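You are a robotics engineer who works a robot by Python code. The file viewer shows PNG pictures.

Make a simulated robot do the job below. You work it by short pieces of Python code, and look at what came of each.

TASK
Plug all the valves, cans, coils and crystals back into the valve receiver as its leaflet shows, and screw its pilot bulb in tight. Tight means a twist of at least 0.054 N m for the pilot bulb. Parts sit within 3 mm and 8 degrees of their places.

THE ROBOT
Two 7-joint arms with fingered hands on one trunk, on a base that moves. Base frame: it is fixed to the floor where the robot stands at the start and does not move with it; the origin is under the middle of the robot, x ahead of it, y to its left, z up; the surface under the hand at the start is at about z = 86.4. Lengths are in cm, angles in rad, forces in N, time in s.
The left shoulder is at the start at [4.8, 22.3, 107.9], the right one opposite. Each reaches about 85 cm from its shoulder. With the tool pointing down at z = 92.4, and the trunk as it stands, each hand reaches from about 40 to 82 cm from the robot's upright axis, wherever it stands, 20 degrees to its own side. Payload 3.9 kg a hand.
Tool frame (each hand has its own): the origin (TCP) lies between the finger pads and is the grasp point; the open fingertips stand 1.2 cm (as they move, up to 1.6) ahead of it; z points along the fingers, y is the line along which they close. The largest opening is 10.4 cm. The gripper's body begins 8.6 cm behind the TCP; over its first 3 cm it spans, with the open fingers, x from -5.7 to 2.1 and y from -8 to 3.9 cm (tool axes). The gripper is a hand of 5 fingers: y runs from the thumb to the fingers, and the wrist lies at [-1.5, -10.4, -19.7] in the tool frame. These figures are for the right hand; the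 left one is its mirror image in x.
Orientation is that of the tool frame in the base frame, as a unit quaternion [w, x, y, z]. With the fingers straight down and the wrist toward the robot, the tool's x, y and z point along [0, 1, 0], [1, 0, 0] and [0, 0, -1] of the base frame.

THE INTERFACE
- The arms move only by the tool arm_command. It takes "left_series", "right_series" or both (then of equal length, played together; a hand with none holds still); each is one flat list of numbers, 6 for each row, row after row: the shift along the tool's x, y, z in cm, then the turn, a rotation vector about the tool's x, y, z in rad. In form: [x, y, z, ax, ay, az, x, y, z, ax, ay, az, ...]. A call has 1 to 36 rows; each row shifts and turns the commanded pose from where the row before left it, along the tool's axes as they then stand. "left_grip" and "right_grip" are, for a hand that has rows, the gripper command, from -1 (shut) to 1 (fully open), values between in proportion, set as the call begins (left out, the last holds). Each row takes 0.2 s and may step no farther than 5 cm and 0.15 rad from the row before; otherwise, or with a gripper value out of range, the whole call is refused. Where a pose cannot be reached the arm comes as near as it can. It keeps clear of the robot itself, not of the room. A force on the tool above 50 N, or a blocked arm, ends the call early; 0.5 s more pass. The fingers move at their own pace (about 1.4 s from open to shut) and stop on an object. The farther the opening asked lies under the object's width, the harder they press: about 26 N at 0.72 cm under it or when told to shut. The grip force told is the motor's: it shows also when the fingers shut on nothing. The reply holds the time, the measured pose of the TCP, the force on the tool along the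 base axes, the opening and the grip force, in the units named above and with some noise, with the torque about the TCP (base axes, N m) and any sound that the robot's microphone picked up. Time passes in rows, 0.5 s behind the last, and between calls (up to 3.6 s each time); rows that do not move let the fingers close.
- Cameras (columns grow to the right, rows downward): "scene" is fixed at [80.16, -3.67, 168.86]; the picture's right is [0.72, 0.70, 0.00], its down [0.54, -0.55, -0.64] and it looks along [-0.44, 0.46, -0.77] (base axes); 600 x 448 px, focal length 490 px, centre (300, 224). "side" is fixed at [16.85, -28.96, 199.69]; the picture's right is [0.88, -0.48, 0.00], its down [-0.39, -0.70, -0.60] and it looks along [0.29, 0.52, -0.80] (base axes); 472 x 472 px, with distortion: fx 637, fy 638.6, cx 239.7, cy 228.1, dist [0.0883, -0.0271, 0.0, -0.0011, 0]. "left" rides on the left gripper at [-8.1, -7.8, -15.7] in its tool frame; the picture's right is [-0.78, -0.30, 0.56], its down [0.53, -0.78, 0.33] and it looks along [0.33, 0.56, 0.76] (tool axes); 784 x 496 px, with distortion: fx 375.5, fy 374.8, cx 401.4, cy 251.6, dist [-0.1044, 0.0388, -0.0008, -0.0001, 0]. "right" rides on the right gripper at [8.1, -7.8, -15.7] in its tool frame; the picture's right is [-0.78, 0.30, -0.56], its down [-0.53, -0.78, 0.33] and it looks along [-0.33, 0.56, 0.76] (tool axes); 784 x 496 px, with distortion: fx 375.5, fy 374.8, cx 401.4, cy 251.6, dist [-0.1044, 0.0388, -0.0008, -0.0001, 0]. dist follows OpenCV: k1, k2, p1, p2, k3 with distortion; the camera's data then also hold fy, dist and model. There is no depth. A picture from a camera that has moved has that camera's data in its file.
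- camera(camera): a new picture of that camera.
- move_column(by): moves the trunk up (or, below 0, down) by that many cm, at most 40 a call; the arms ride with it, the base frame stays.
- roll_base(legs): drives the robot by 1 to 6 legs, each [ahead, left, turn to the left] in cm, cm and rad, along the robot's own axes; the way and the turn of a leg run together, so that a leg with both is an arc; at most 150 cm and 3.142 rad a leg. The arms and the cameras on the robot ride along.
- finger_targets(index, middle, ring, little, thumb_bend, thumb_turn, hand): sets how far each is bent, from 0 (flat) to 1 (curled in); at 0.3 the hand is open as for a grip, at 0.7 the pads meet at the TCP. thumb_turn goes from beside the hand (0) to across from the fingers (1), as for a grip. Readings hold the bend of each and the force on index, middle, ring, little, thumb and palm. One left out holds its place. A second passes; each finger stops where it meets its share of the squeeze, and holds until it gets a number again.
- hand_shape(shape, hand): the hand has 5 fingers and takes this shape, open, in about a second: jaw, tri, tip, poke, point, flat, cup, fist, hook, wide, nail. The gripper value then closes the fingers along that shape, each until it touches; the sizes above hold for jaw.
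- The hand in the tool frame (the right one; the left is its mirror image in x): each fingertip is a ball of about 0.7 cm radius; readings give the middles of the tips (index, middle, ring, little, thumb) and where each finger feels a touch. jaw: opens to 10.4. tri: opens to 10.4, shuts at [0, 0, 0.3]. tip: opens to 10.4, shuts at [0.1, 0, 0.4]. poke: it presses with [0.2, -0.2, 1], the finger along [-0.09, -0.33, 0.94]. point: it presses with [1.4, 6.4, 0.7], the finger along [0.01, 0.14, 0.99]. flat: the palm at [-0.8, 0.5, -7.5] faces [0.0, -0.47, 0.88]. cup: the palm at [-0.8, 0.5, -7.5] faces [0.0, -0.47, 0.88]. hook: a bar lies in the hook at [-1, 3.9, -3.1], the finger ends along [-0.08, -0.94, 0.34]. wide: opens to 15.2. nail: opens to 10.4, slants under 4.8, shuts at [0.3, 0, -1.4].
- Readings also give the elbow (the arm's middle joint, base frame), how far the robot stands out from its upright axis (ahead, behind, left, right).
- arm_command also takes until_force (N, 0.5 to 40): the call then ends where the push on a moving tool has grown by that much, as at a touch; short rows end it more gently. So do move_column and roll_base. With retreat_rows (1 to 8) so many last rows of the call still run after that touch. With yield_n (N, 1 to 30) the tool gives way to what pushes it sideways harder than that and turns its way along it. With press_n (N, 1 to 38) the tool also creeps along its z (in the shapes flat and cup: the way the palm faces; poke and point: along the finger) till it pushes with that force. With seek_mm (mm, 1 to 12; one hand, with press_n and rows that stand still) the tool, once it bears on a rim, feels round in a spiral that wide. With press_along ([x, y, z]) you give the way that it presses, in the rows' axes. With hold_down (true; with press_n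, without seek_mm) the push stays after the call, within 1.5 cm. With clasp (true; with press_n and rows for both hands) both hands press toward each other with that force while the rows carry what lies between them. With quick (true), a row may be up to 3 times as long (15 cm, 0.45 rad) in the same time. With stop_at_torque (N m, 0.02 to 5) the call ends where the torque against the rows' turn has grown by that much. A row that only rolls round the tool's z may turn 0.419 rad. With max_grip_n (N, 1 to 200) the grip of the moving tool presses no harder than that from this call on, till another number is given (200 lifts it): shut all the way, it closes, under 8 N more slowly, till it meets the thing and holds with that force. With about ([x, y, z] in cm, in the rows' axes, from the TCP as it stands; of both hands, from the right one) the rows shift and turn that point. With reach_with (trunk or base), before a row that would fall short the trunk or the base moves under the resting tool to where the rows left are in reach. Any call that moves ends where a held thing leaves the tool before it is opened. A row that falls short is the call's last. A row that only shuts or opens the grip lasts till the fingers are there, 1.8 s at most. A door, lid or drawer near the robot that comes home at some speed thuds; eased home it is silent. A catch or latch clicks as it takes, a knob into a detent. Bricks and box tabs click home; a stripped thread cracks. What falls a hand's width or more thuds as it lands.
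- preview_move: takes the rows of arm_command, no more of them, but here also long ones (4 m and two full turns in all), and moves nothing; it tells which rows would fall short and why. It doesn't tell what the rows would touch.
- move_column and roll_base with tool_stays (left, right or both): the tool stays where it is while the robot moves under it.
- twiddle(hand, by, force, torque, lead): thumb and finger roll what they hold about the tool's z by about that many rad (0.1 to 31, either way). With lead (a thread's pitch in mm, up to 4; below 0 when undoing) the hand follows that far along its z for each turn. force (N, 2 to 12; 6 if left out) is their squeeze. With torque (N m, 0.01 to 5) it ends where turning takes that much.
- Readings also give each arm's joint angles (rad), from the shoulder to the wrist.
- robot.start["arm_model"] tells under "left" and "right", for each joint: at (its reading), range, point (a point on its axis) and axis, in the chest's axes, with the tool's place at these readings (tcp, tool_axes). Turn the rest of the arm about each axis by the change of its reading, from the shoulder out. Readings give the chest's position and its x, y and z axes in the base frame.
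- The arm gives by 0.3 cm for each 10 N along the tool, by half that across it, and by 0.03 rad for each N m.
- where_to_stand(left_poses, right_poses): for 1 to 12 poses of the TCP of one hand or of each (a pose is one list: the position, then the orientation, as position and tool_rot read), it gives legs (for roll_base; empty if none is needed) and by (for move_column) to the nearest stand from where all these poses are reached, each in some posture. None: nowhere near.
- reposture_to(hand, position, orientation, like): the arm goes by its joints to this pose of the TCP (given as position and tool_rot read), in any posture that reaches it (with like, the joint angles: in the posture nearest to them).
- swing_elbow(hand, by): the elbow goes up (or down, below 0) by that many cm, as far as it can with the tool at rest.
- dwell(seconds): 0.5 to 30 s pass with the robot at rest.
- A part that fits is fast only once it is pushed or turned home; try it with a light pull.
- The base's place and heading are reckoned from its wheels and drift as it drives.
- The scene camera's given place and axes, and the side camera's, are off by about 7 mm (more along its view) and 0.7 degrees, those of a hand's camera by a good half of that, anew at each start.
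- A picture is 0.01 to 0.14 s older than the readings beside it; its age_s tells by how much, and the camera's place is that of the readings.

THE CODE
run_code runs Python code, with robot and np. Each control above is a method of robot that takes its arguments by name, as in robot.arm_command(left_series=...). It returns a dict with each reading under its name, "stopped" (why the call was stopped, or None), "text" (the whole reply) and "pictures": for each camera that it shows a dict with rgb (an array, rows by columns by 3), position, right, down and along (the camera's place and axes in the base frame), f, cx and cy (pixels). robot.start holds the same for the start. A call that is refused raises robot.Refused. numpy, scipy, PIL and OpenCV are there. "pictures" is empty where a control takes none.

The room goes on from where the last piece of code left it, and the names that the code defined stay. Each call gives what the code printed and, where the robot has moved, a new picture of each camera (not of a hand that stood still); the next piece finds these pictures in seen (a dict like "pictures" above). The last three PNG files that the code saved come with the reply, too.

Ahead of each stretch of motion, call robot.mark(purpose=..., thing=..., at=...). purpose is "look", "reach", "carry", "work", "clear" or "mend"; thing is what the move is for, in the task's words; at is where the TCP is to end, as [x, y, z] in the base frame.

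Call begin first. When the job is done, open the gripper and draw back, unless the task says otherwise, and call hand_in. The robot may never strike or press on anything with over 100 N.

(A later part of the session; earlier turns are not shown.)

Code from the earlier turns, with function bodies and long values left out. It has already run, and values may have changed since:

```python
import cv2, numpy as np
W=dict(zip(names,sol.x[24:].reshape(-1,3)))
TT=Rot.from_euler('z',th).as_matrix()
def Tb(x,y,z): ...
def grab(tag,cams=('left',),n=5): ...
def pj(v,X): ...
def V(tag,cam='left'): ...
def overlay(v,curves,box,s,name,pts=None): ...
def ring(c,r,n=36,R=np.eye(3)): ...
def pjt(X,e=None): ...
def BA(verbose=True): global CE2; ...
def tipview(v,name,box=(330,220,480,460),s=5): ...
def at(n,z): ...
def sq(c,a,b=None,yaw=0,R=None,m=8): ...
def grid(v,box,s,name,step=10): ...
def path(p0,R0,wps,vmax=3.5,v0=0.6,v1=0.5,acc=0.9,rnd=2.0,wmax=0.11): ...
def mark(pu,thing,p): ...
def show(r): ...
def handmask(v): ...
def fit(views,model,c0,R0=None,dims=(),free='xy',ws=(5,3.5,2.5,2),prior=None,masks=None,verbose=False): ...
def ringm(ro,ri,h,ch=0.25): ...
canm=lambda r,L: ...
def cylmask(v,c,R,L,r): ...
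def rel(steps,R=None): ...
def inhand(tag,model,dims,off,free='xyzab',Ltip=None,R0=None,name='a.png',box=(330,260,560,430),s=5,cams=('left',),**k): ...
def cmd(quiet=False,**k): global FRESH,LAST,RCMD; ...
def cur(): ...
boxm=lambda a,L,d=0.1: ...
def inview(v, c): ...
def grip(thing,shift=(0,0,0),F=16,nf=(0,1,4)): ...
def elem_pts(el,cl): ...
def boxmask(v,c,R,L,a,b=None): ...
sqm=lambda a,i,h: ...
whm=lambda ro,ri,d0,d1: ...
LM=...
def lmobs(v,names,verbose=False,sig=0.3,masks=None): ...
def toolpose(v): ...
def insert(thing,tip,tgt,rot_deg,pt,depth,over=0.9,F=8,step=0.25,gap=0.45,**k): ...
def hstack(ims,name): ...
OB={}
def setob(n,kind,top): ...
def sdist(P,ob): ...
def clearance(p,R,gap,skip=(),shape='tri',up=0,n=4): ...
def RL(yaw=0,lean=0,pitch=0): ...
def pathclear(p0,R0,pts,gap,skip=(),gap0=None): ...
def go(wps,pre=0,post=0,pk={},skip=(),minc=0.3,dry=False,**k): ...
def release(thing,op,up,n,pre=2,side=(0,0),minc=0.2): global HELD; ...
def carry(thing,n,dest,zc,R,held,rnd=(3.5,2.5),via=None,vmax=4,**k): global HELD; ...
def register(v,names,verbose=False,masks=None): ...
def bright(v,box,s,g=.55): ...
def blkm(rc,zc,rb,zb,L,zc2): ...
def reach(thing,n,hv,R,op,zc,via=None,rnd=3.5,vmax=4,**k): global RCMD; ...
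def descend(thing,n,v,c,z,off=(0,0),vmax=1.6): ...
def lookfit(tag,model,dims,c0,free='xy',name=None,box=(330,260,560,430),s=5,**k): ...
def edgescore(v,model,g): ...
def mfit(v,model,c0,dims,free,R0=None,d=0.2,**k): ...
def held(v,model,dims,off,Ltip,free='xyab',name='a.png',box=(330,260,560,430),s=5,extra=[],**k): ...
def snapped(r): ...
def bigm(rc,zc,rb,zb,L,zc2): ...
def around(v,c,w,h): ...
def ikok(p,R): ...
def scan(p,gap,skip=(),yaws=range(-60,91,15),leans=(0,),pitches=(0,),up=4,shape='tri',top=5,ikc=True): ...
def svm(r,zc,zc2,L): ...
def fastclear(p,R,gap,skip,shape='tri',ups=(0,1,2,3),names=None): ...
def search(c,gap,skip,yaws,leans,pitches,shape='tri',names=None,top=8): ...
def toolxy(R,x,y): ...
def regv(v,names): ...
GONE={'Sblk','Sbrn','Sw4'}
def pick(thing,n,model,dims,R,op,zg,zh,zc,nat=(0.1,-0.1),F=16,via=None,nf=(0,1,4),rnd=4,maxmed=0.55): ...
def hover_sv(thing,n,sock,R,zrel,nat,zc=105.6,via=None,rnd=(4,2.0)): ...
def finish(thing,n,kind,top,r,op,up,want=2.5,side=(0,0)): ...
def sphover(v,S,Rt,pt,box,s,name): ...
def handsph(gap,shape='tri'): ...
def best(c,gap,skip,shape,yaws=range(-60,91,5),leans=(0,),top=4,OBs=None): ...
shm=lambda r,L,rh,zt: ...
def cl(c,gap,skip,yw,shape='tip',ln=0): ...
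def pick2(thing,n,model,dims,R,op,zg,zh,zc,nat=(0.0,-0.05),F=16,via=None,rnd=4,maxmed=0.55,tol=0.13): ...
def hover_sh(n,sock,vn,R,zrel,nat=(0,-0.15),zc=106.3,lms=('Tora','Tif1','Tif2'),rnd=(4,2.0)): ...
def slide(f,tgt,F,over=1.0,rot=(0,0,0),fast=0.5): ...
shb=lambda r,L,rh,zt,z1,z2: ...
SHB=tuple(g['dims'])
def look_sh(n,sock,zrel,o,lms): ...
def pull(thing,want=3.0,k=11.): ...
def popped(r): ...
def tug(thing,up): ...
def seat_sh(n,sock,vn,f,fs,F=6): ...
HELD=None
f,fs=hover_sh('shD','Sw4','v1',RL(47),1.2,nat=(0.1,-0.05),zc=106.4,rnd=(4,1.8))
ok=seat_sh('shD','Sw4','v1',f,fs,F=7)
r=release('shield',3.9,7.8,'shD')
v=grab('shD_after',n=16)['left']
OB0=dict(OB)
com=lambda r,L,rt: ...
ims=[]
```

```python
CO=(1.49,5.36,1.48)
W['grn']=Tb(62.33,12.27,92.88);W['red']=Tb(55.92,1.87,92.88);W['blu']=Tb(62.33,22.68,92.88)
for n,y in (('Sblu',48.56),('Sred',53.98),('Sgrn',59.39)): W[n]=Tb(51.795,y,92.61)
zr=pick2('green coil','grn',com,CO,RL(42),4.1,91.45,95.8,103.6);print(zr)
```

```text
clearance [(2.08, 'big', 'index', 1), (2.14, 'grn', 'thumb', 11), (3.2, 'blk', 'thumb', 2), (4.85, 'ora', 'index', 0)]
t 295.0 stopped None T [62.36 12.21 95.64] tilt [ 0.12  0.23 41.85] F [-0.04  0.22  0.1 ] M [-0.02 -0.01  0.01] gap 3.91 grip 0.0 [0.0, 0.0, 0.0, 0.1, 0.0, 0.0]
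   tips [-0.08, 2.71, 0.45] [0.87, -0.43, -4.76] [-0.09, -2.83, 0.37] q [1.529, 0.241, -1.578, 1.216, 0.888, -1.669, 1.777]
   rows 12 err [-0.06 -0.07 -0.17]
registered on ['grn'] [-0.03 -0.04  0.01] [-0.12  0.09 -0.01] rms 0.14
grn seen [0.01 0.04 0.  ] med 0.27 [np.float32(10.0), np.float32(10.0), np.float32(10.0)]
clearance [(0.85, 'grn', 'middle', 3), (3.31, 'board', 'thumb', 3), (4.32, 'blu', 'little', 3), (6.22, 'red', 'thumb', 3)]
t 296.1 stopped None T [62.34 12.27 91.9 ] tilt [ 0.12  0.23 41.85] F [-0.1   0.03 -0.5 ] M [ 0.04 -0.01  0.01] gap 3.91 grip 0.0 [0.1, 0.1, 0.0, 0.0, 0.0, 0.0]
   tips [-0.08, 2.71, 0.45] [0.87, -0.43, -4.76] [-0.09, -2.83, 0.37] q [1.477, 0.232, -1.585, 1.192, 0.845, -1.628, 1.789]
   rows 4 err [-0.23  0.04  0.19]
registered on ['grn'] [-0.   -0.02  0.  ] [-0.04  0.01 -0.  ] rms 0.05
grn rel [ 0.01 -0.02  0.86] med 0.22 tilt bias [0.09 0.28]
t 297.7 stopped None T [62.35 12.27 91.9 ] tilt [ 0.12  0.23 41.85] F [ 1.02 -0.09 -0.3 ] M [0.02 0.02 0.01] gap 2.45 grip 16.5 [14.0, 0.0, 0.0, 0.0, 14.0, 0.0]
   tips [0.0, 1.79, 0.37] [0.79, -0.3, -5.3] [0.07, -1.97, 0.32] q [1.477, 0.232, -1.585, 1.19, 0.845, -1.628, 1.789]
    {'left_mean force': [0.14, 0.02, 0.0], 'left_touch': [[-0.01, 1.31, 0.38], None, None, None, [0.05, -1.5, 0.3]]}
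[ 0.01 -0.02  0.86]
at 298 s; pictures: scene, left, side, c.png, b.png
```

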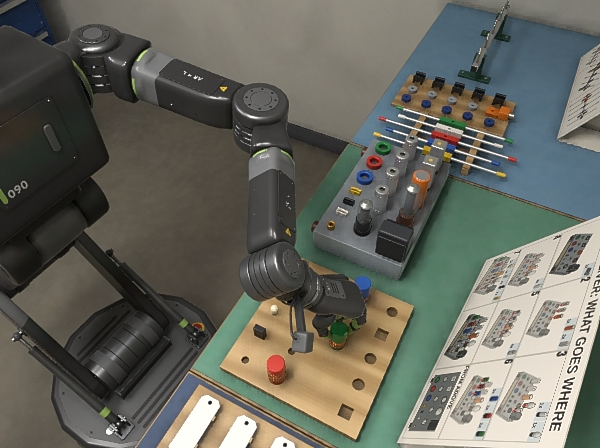

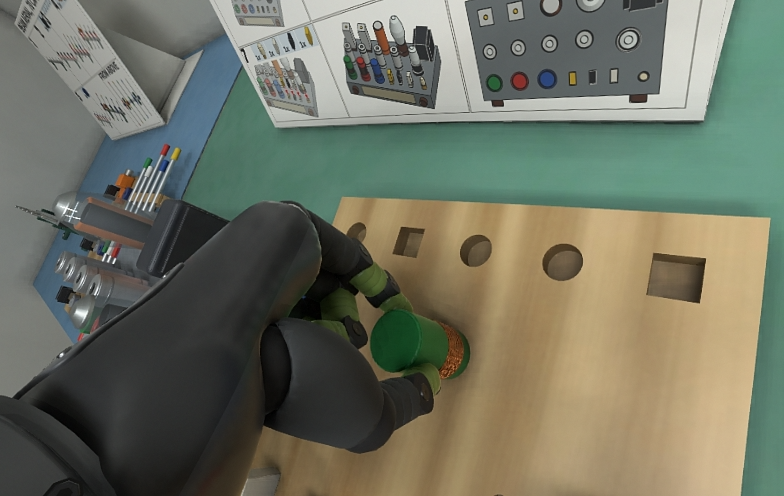

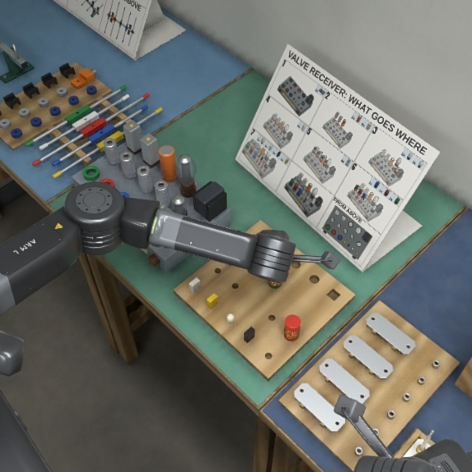

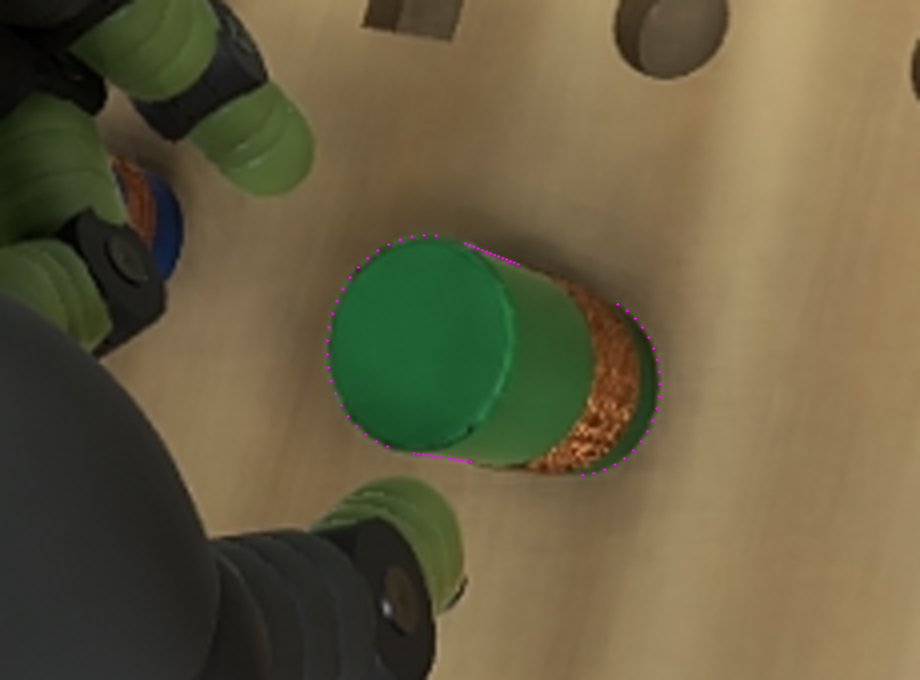

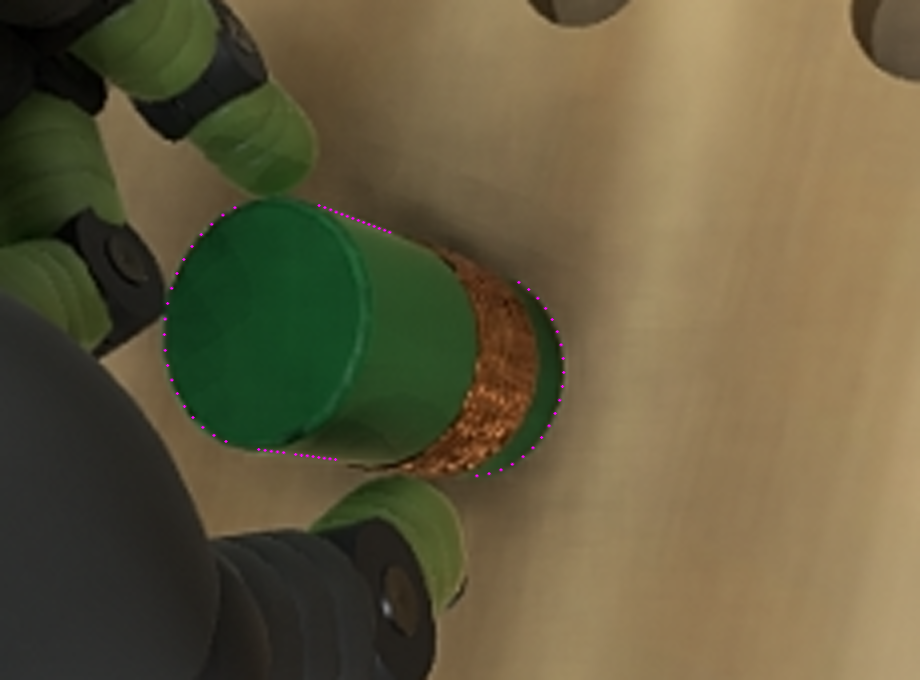

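```python
for s in ('Sw1','Sw2','Sw3','Sw4'):
    W['T'+s]=at(s,97.68);LM['T'+s]=(lambda:[('c',0,.58,'all')],())
cow=lambda r,L,rt,z1,z2:com(r,L,rt)+[('c',-z1,1.53,'near'),('c',-z2,1.56,'near')]
def windings(n,z1):
    g=fit([V(n+'_pre','left')],cow,W[n],dims=CO+(z1,4.55),free='xy34',ws=(4,2.5,2));print('winding',g['dims'],g['med']);return tuple(g['dims'])
def hover_co(thing,n,R,zrel,dims,lms,nat=(0.03,-0.08),vy=28):
    global HELD
    sock='S'+n;o=(R@np.array([nat[0],nat[1],0]))@TT;dest=at(sock,92.61+0.9+6.45-zrel)-Tb(o[0],o[1],0)
    OB.pop(n,None);HELD=(1.58,-6.45+zrel,zrel);p0,R0=cur();mark('carry',thing,dest)
    go([(np.array([p0[0],p0[1],99.8]),R0),(Tb(52.2,vy,102.0),R),(np.array([dest[0],dest[1],101.8]),R),(dest,R)],pk=dict(vmax=4,v0=.3,acc=.6,rnd=[4.5,7,2.2]))
    v=grab(n+'_ins',n=12)['left'];regv(v,lms)
    f=held(v,cow,dims,(o[0],o[1],zrel),6.45,name=None)
    fs=fit([v],ringm,W[sock],dims=LM[sock][1],free='xy',masks=[cylmask(v,f['c'],f['R'],5.4,1.58)],ws=(3,2));print('socket',fs['c']@TT,W[sock]@TT,fs['med'],fs['n'])
    hstack([overlay(v,f['pts']+fs['pts'],(360,290,520,410),5.5,None),bright(v,(360,290,520,410),5.5,.8)],'a.png')
    return f,fs
dg=windings('grn',3.0)
f,fs=hover_co('green coil','grn',RL(45),0.93,dg,('Tora','Tif2','TSw2','TSw3','Sred','Sblu'))
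```

```text
winding [1.49 5.36 1.48 2.66 4.35] 0.25943328693127726
clearance [(1.82, 'blk', 'held', 10), (1.99, 'chassis', 'held', 19), (2.34, 'blk', 'index', 10), (2.89, 'shD', 'held', 12)]
t 302.8 stopped None T [52.31 59.71 98.99] tilt [ 0.12  0.24 44.47] F [0.47 0.18 0.5 ] M [ 0.01 -0.01 -0.01] gap 2.6 grip 16.2 [14.0, 0.1, 0.0, 0.0, 14.1, 0.0]
   tips [-0.29, 1.81, 0.33] [0.76, -0.18, -5.86] [-0.19, -1.94, 0.26] q [1.517, 1.415, -1.466, 1.628, 0.977, -1.302, 1.15]
    {'left_touch': [[-0.21, 1.43, 0.37], None, None, None, [-0.21, -1.45, 0.3]]}
   rows 20 err [ 0.34  0.25 -0.08]
registered on ['Tif2', 'TSw2', 'TSw3', 'Sred', 'Sblu'] [ 0.2  -0.08  0.14] [-0.09  0.06 -0.03] rms 0.69
held: top [52.25 59.69 99.92] rel [ 0.16 -0.03  0.93] tilt [-2.49  0.45  0.  ] tip [52.19 59.41 93.48] med 0.24 n 93 [np.float32(9.84), np.float32(9.84), np.float32(9.82), np.float32(9.81), np.float32(9.21)]
socket [51.84 59.36 92.61] [51.79 59.39 92.61] 0.2371210337198842 43
at 303 s; pictures: scene, left, side, a.png
```

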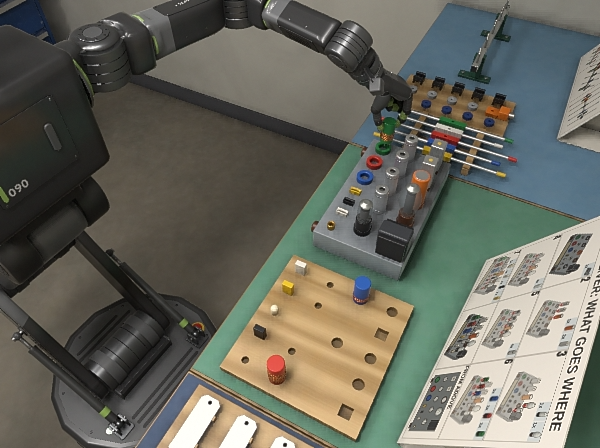

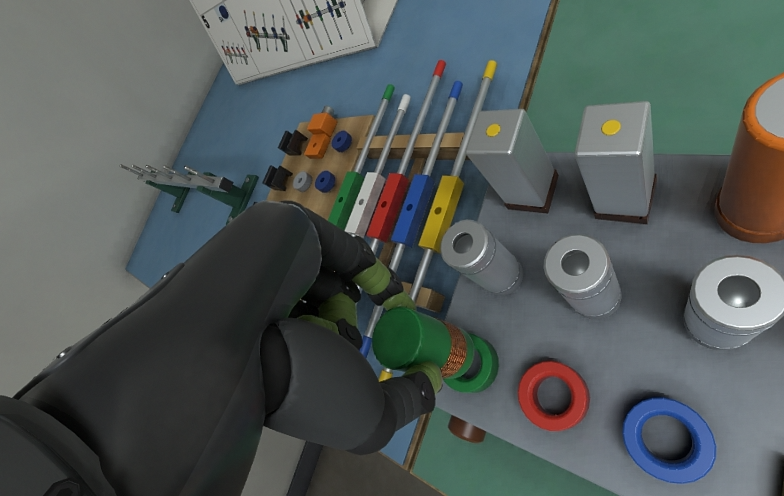

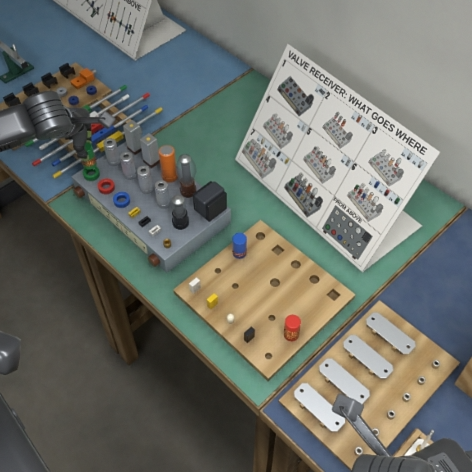

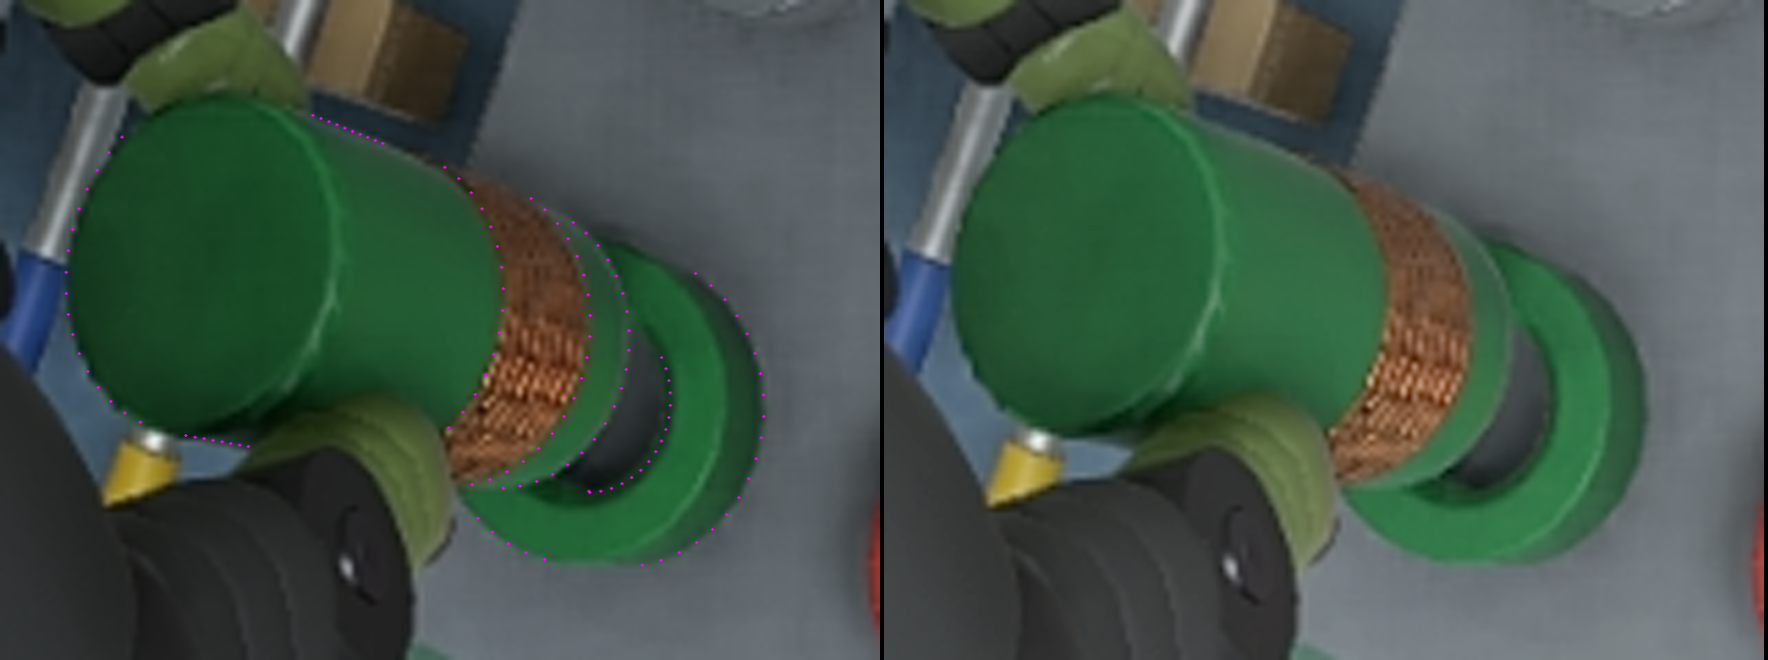

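```python
def seat_co(thing,n,f,fs,dims,lms,F=12):
    sock='S'+n
    rot=-f['tilt']*[1,1,0] if np.linalg.norm(f['tilt'])>0.8 else (0,0,0)
    r=insert(thing,f['tip'],(fs['c']+W[sock])/2,rot,f['pt'],1.1,F=F,over=1.2)
    v=grab(n+'_low',n=8)['left'];regv(v,lms)
    g=fit([v],cow,at(sock,97.95),dims=dims,free='z',ws=(3.5,2.5,2));print('seated top',g['c']@TT,g['med'])
    hstack([overlay(v,g['pts']+[ring(at(sock,91.52),1.81)],(360,290,520,410),5.5,None),bright(v,(360,290,520,410),5.5,.8)],'a.png')
    if not snapped(r): print('NO SNAP');return False
    f0=r['left_wrist_force'][2]
    r,fz,dz=tug(thing,float(np.clip((2.0+f0)/15,0.15,0.4)))
    return not popped(r) and fz<-0.7 and dz<0.25
ok=seat_co('green coil','grn',f,fs,dg,('Tif2','TSw1','TSw2','TSw3','Sred','Sblu'));print(ok)
```

```text
shift [-0.42 -0.28 -0.86] seat TCP z about 97.03
t 305.8 stopped stopped in row 13 (left hand): the force on the tool changed by as much as was asked; the commanded pose now lies on the row's line, as far along as the tool got T [51.85 59.38 97.02] tilt [ 1.95 -1.62 44.46] F [1.05 1.47 2.2 ] M [-0.04  0.   -0.02] gap 2.58 grip 16.0 [14.9, 0.0, 0.0, 0.1, 13.2, 0.1]
   tips [-0.08, 1.97, 0.38] [0.76, -0.18, -5.86] [-0.12, -1.88, 0.17] q [1.464, 1.426, -1.48, 1.679, 0.901, -1.272, 1.227]
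    ['heard: snap', "stopped in row 13 (left hand): the force on the tool changed by as much as was asked; the commanded pose now lies on the row's line, as far along as the tool got"]
    {'left_touch': [[-0.1, 1.5, 0.36], None, None, None, [-0.11, -1.35, 0.31]], 'heard': 'snap', 'stopped in row 13 (left hand)': "the force on the tool changed by as much as was asked; the commanded pose now lies on the row's line, as far along as the tool got"}
registered on ['Tif2', 'TSw1', 'TSw2', 'TSw3', 'Sred', 'Sblu'] [ 0.14 -0.02  0.11] [-0.02  0.12 -0.05] rms 0.81
seated top [51.79 59.39 97.99] 0.37814584266857487
t 307.0 stopped None T [51.82 59.39 97.06] tilt [ 2.4  -0.84 44.46] F [ 2.2   2.59 -2.5 ] M [-0.05  0.01 -0.01] gap 2.53 grip 16.3 [15.3, 0.1, 0.0, 0.0, 12.5, 0.0]
   tips [-0.14, 1.93, 0.4] [0.76, -0.18, -5.86] [-0.23, -1.99, 0.32] q [1.468, 1.419, -1.478, 1.676, 0.906, -1.288, 1.215]
    {'left_mean force': [0.96, 2.45, -1.59], 'left_touch': [[-0.2, 1.45, 0.43], None, None, None, [-0.03, -1.41, 0.33]]}
   pull: asked 0.28 cm, rose 0.02 cm, Fz -1.6 
True
at 307 s; pictures: scene, left, side, a.png
```

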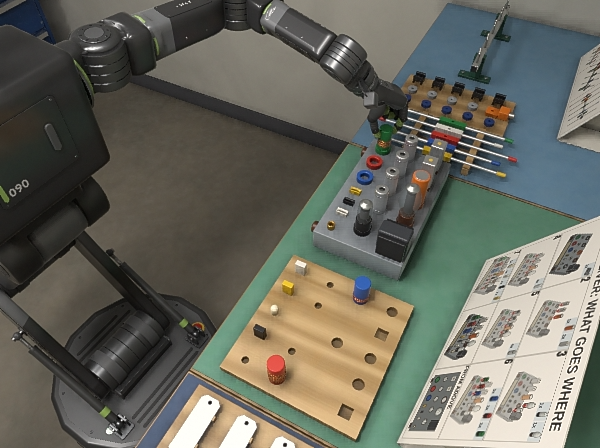

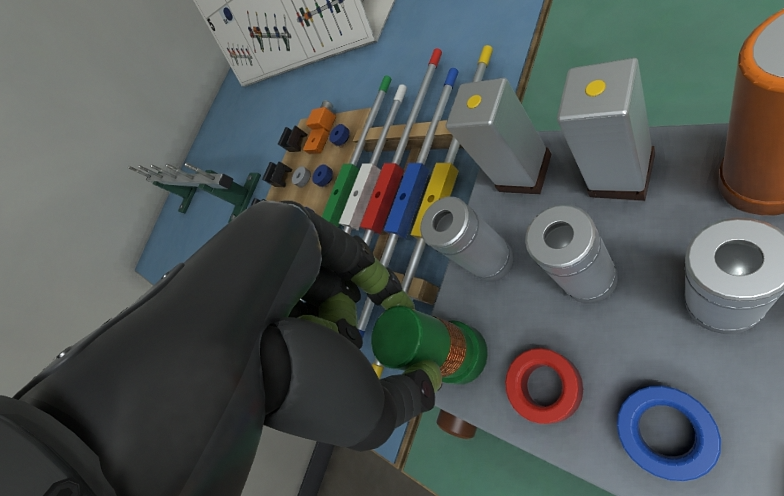

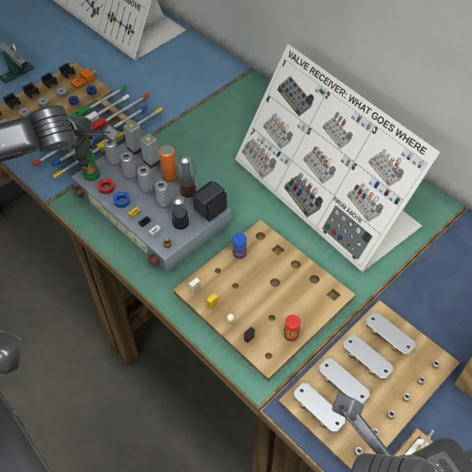

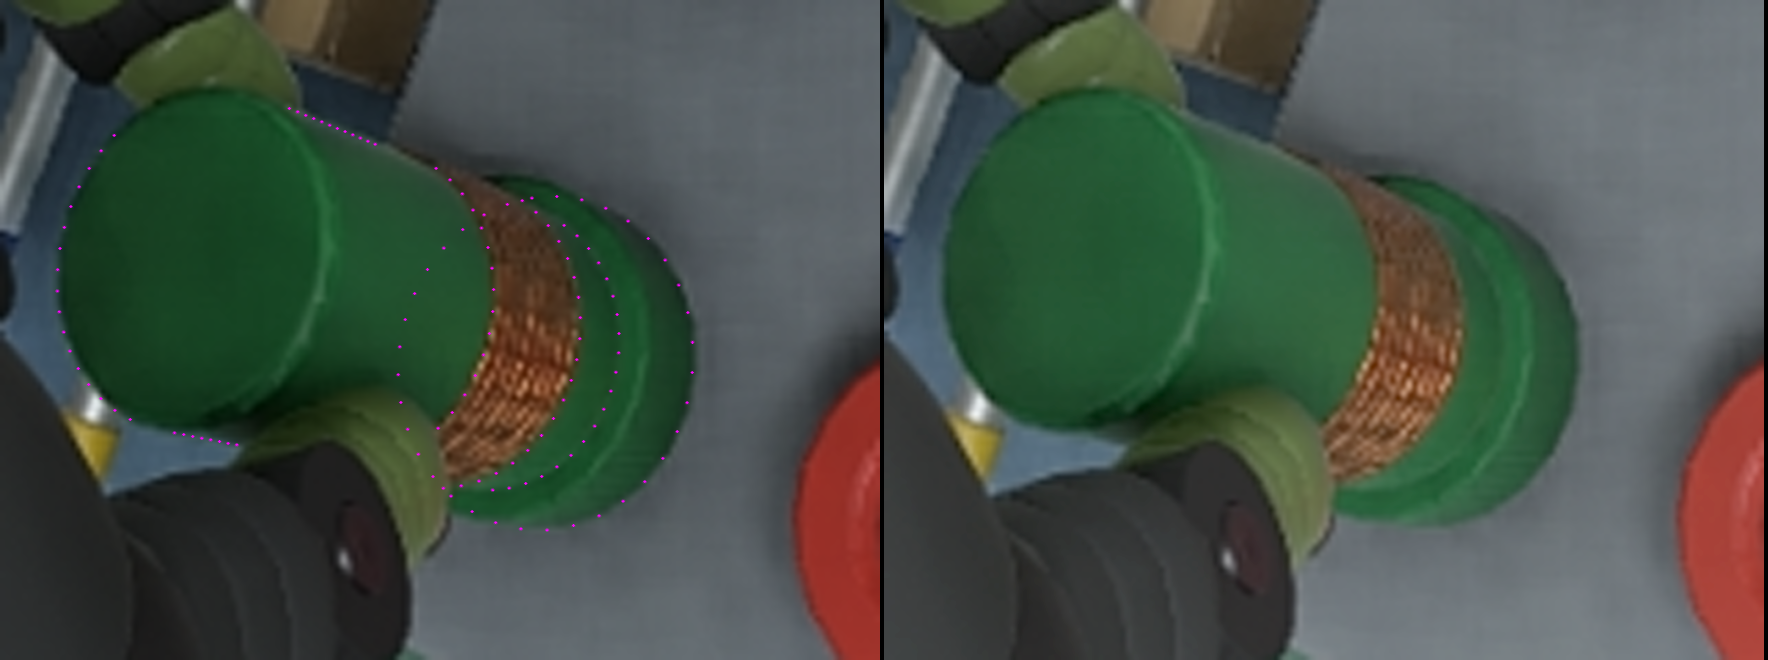

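```python
setob('grn','coil',at('Sgrn',97.98));r=release('green coil',4.1,5.2,'grn');print(r.get('heard'));assert not popped(r)
GONE.add('Sgrn')
zr=pick2('red coil','red',com,CO,RL(40),4.1,91.45,95.8,102.2,via=[(Tb(52.3,33,102.6),RL(42))],rnd=[6,4]);print(zr)
```

```text
clearance [(1.3, 'grn', 'middle', 0), (2.24, 'shA', 'index', 0), (4.57, 'chassis', 'thumb', 0), (6.87, 'shB', 'index', 0)]
t 309.5 stopped None T [ 51.63  59.3  102.33] tilt [ 2.54 -1.03 44.57] F [ 0.21  0.36 -1.4 ] M [-0.01  0.    0.03] gap 4.17 grip 0.0 [0.0, 0.0, 0.0, 0.1, 0.0, 0.0]
   tips [0.06, 2.78, 0.41] [0.75, -0.37, -4.71] [0.02, -2.79, 0.35] q [1.541, 1.419, -1.398, 1.679, 0.951, -1.412, 1.129]
   rows 6 err [-0.14 -0.07  0.14]
None
clearance [(2.12, 'red', 'thumb', 18), (2.27, 'blk', 'index', 7), (3.44, 'grn', 'index', 0), (4.33, 'shD', 'index', 6)]
t 314.4 stopped None T [56.33  1.86 95.89] tilt [-0.28 -0.21 40.18] F [-0.34  0.62 -0.6 ] M [0.   0.01 0.01] gap 4.17 grip 0.1 [0.0, 0.0, 0.0, 0.1, 0.0, 0.0]
   tips [0.06, 2.78, 0.41] [0.75, -0.37, -4.71] [0.02, -2.79, 0.35] q [1.639, 0.024, -1.721, 1.243, 1.065, -1.709, 1.997]
   rows 19 err [ 0.32 -0.03  0.16]
registered on ['red'] [-0.04 -0.01  0.01] [-0.02  0.1  -0.02] rms 0.10
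red seen [-0.02  0.01  0.  ] med 0.13 [np.float32(9.96), np.float32(9.96), np.float32(9.96)]
clearance [(0.81, 'red', 'middle', 3), (3.28, 'board', 'thumb', 3), (5.26, 'xb', 'little', 3), (8.34, 'bulb', 'little', 3)]
t 315.6 stopped None T [56.07  1.98 91.71] tilt [-0.21 -0.3  40.18] F [0.15 0.16 0.3 ] M [0.   0.01 0.03] gap 4.17 grip 0.0 [0.0, 0.1, 0.0, 0.1, 0.1, 0.0]
   tips [0.06, 2.78, 0.41] [0.75, -0.37, -4.71] [0.02, -2.79, 0.35] q [1.564, 0.017, -1.751, 1.227, 1.009, -1.665, 2.026]
   rows 4 err [-0.08  0.1  -0.04]
registered on ['blu', 'red'] [ 0.08 -0.02  0.05] [ 0.03 -0.02 -0.11] rms 0.33
red rel [-0.07 -0.05  1.12] med 0.23 tilt bias [ 0.53 -0.04]
t 317.2 stopped None T [56.09  1.95 91.72] tilt [-0.28 -0.21 40.18] F [0.94 0.35 0.7 ] M [-0.02  0.01 -0.01] gap 2.4 grip 16.3 [14.7, 0.0, 0.0, 0.0, 14.6, 0.0]
   tips [-0.11, 1.59, 0.41] [0.82, -0.39, -5.19] [-0.02, -2.2, 0.26] q [1.564, 0.017, -1.751, 1.223, 1.009, -1.663, 2.026]
    {'left_mean force': [0.1, 0.12, 0.34], 'left_touch': [[-0.01, 1.22, 0.42], None, None, None, [0.04, -1.66, 0.21]]}
[-0.07 -0.05  1.12]
at 317 s; pictures: scene, left, side, c.png, b.png
```

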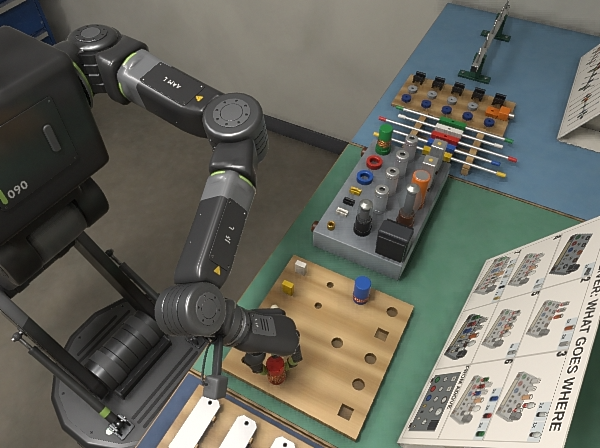

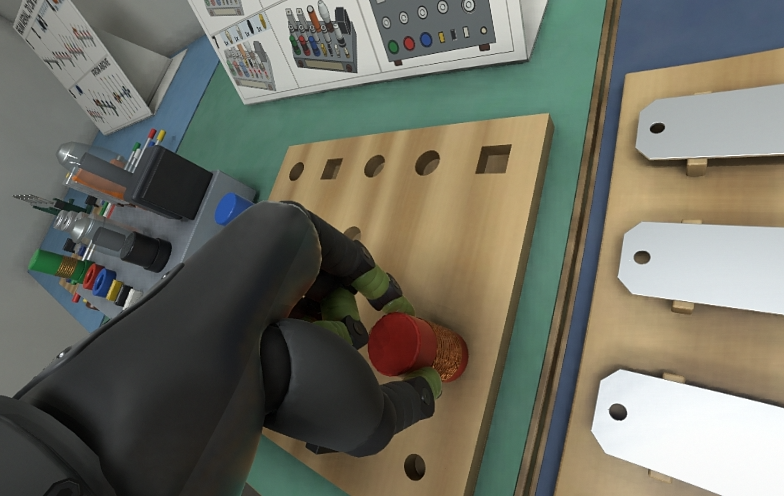

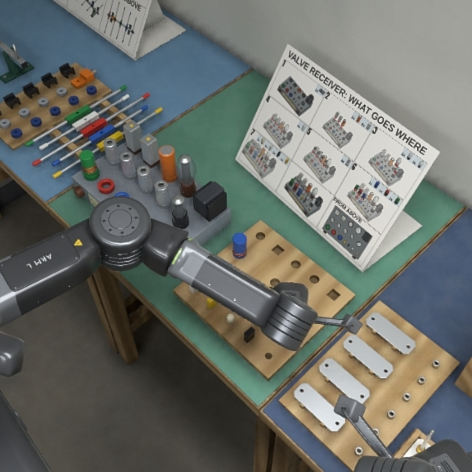

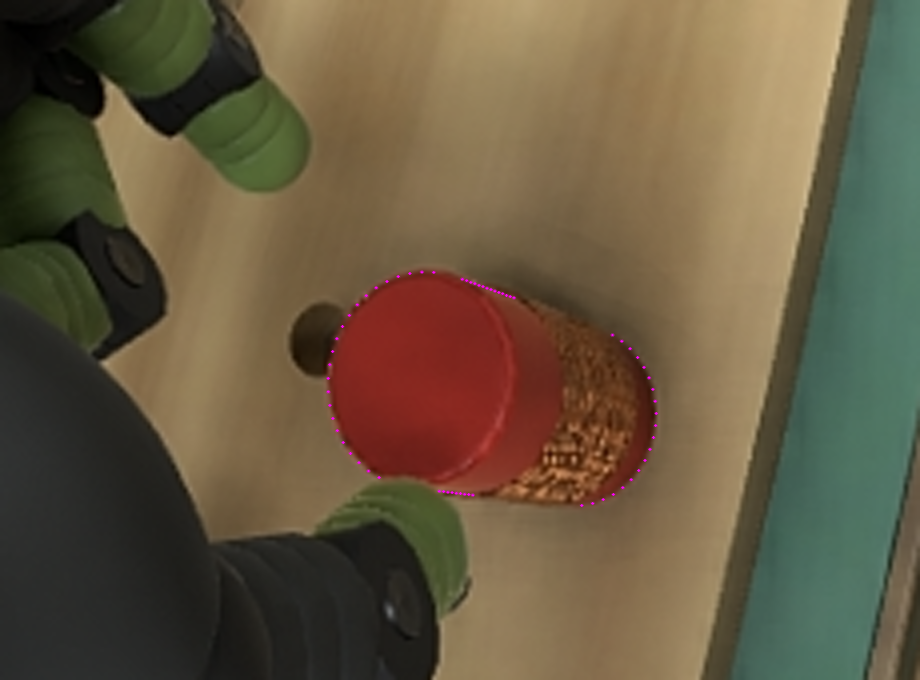

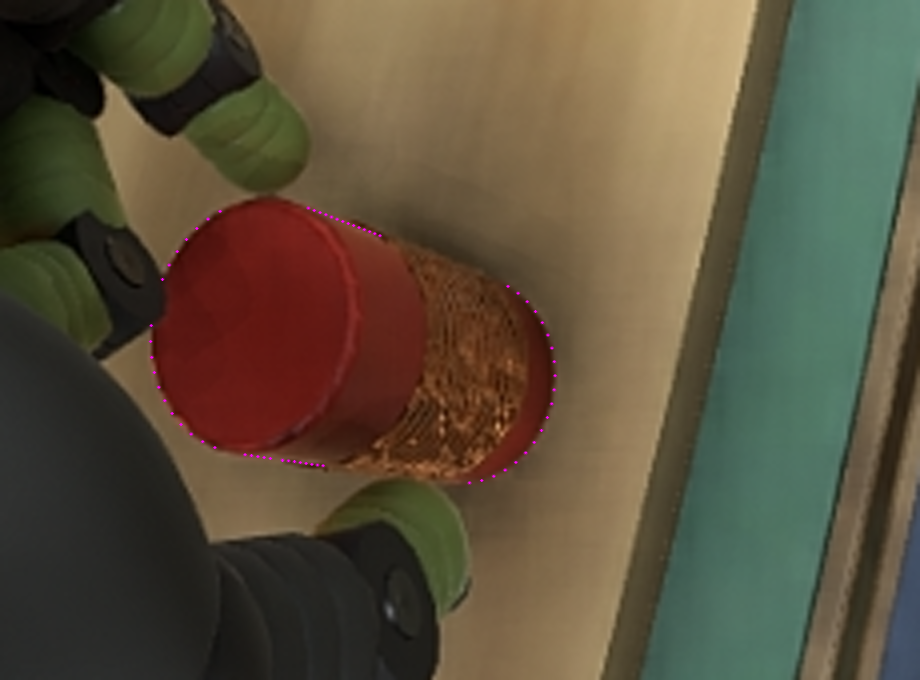

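```python
dr=windings('red',1.65)
f,fs=hover_co('red coil','red',RL(40),1.12,dr,('Tora','Tif2','Tif1','TSw2','TSw3','TSw4','Sblu'),nat=(0.0,-0.2),vy=29)
```

```text
winding [1.49 5.36 1.48 1.57 5.15] 0.29984710771147416
clearance [(1.88, 'blk', 'held', 12), (1.99, 'chassis', 'held', 20), (2.16, 'grn', 'held', 20), (2.19, 'grn', 'index', 20)]
t 322.5 stopped None T [51.9 54.  98.7] tilt [-0.12 -0.23 40.07] F [0.06 0.19 0.  ] M [ 0.04 -0.02  0.02] gap 2.32 grip 16.3 [14.8, 0.0, 0.0, 0.0, 14.7, 0.0]
   tips [0.01, 1.65, 0.44] [0.75, -0.21, -5.89] [-0.2, -2.1, 0.35] q [1.714, 1.391, -1.714, 1.768, 0.972, -1.299, 1.26]
    {'left_touch': [[-0.13, 1.37, 0.4], None, None, None, [-0.06, -1.58, 0.33]]}
   rows 21 err [-0.04 -0.05 -0.1 ]
registered on ['Tora', 'Tif2', 'Tif1', 'TSw2', 'TSw3', 'TSw4', 'Sblu'] [0.07 0.   0.1 ] [0.02 0.16 0.01] rms 0.71
held: top [51.67 53.98 99.84] rel [-0.13 -0.11  1.12] tilt [-0.81 -0.88 -0.  ] tip [51.77 53.89 93.39] med 0.26 n 94 [np.float32(9.76), np.float32(9.76), np.float32(9.76), np.float32(9.75), np.float32(9.75)]
socket [51.79 53.96 92.61] [51.79 53.98 92.61] 0.1445213914044396 34
at 323 s; pictures: scene, left, side, a.png
```

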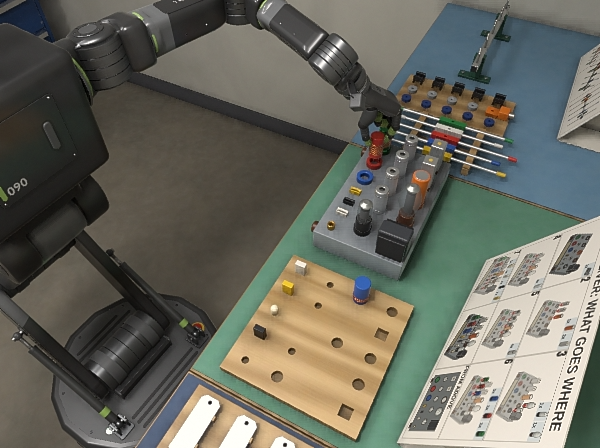

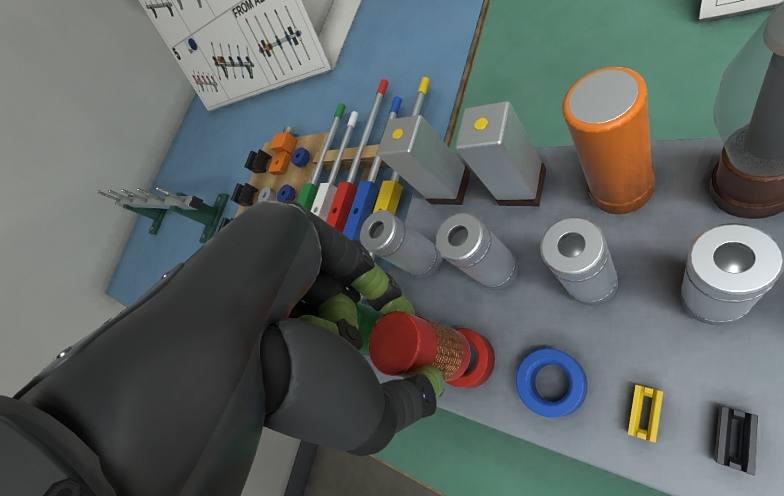

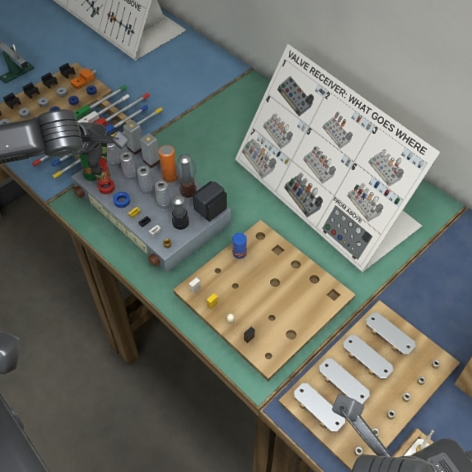

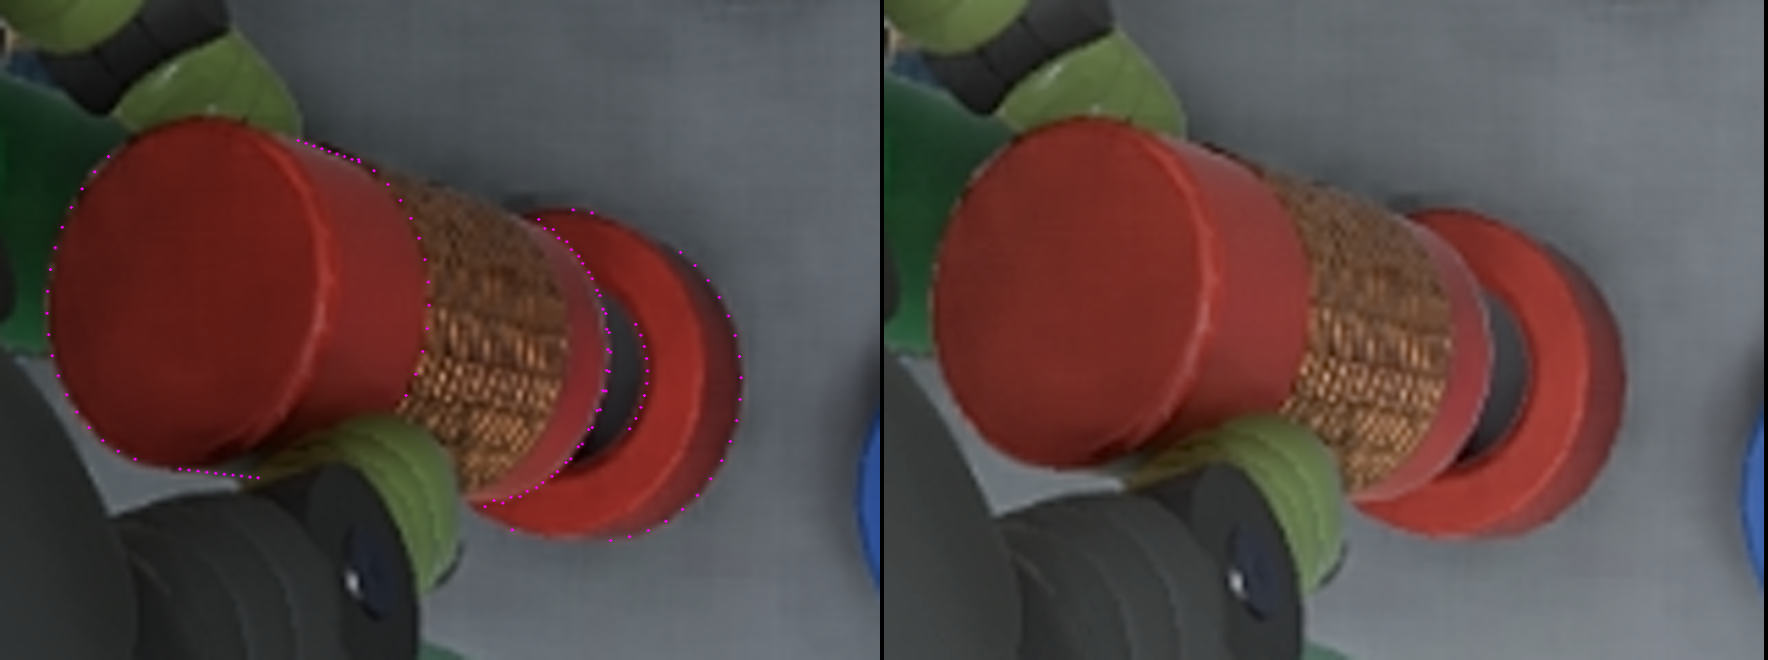

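```python
ok=seat_co('red coil','red',f,fs,dr,('Tora','Tif2','Tif1','TSw1','TSw2','TSw3','TSw4','Sblu'));print(ok)
if ok:
    setob('red','coil',at('Sred',97.98));r=release('red coil',4.1,5.2,'red');print(r.get('heard'));assert not popped(r)
    GONE.add('Sred');grab('red_after',n=16)
    zr=pick2('blue coil','blu',com,CO,RL(40),4.1,91.45,95.8,102.2,via=[(Tb(53.5,36,103.0),RL(40))],rnd=[6,4]);print(zr)
```

```text
shift [ 0.11  0.   -0.78] seat TCP z about 96.84
t 325.7 stopped stopped in row 13 (left hand): the force on the tool changed by as much as was asked; the commanded pose now lies on the row's line, as far along as the tool got T [52.12 54.01 96.77] tilt [ 0.56 -0.16 40.07] F [-1.25 -0.37  3.5 ] M [-0.02 -0.02  0.01] gap 2.34 grip 15.7 [15.2, 0.0, 0.0, 0.1, 15.7, 0.0]
   tips [0.05, 1.71, 0.39] [0.75, -0.21, -5.89] [-0.02, -2.09, 0.2] q [1.667, 1.377, -1.721, 1.758, 0.941, -1.269, 1.288]
    ['heard: snap', "stopped in row 13 (left hand): the force on the tool changed by as much as was asked; the commanded pose now lies on the row's line, as far along as the tool got"]
    {'left_touch': [[0.02, 1.33, 0.36], None, None, None, [0.02, -1.61, 0.2]], 'heard': 'snap', 'stopped in row 13 (left hand)': "the force on the tool changed by as much as was asked; the commanded pose now lies on the row's line, as far along as the tool got"}
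registered on ['Tora', 'Tif2', 'Tif1', 'TSw1', 'TSw2', 'TSw3', 'Sblu'] [ 0.03 -0.01  0.01] [0.02 0.06 0.05] rms 0.88
seated top [51.79 53.98 97.93] 0.37572618564711807
t 326.7 stopped None T [52.1  54.03 96.81] tilt [ 1.05  0.35 40.07] F [ 1.02  0.64 -2.3 ] M [-0.   -0.01 -0.05] gap 2.34 grip 16.2 [15.3, 0.0, 0.1, 0.0, 14.4, 0.0]
   tips [0.05, 1.71, 0.39] [0.75, -0.21, -5.89] [-0.08, -2.14, 0.19] q [1.67, 1.374, -1.719, 1.756, 0.948, -1.283, 1.279]
    {'left_mean force': [0.69, 0.41, -1.55], 'left_touch': [[-0.06, 1.27, 0.41], None, None, None, [-0.05, -1.64, 0.16]]}
   pull: asked 0.37 cm, rose 0.03 cm, Fz -1.6 
True
clearance [(1.1, 'red', 'middle', 0), (1.42, 'grn', 'ring', 0), (1.93, 'shB', 'index', 0), (2.09, 'shA', 'index', 0)]
t 329.2 stopped None T [ 51.91  53.92 102.32] tilt [ 1.05  0.35 40.07] F [-0.73  0.   -0.3 ] M [ 0.01 -0.01  0.  ] gap 4.1 grip 0.0 [0.0, 0.1, 0.1, 0.0, 0.1, 0.1]
   tips [-0.01, 2.82, 0.39] [0.88, -0.38, -4.74] [-0.03, -2.87, 0.34] q [1.744, 1.374, -1.635, 1.754, 1.011, -1.405, 1.19]
   rows 6 err [-0.13 -0.02  0.24]
None
clearance [(1.82, 'blk', 'index', 6), (2.13, 'blu', 'thumb', 12), (3.38, 'red', 'index', 0), (3.75, 'trafo', 'little', 12)]
t 333.0 stopped None T [62.43 22.83 96.03] tilt [ 0.09  0.07 40.18] F [ 0.58 -0.17  0.5 ] M [0.01 0.05 0.03] gap 4.1 grip 0.0 [0.1, 0.1, 0.0, 0.1, 0.1, 0.0]
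   tips [-0.01, 2.82, 0.39] [0.88, -0.38, -4.74] [-0.03, -2.87, 0.34] q [1.59, 0.527, -1.663, 1.417, 0.939, -1.557, 1.716]
   rows 13 err [-0.06  0.09  0.14]
registered on ['blu'] [ 0.02 -0.03  0.01] [-0.08 -0.05  0.02] rms 0.11
blu seen [0.   0.02 0.  ] med 0.13 [np.float32(10.0), np.float32(10.0), np.float32(10.0)]
clearance [(0.93, 'blu', 'middle', 3), (2.81, 'trafo', 'little', 3), (3.38, 'board', 'thumb', 3), (4.16, 'chassis', 'little', 3)]
t 334.2 stopped None T [62.69 22.68 91.79] tilt [ 0.09  0.07 40.18] F [ 0.11 -0.34  0.1 ] M [-0.03 -0.05 -0.02] gap 4.1 grip 0.0 [0.1, 0.0, 0.1, 0.1, 0.1, 0.0]
   tips [-0.01, 2.82, 0.39] [0.88, -0.38, -4.74] [-0.03, -2.87, 0.34] q [1.525, 0.51, -1.676, 1.384, 0.89, -1.508, 1.74]
   rows 4 err [0.14 0.   0.02]
registered on ['blu'] [0. 0. 0.] [ 0.   -0.01  0.  ] rms 0.01
blu rel [-0.17  0.05  0.97] med 0.25 tilt bias [0.05 0.32]
t 335.7 stopped None T [62.64 22.87 91.88] tilt [ 0.09  0.07 40.18] F [ 1.06 -0.31 -0.8 ] M [ 0.01 -0.    0.01] gap 2.32 grip 16.0 [15.5, 0.0, 0.1, 0.0, 15.5, 0.0]
   tips [-0.04, 1.72, 0.35] [0.92, -0.43, -5.36] [0.03, -2.13, 0.21] q [1.525, 0.513, -1.676, 1.389, 0.89, -1.51, 1.742]
    {'left_mean force': [0.01, -0.11, 0.26], 'left_touch': [[-0.13, 1.25, 0.38], None, None, None, [-0.01, -1.61, 0.33]]}
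[-0.04 -0.03  0.97]
at 336 s; pictures: scene, left, side, a.png, c.png, b.png
```

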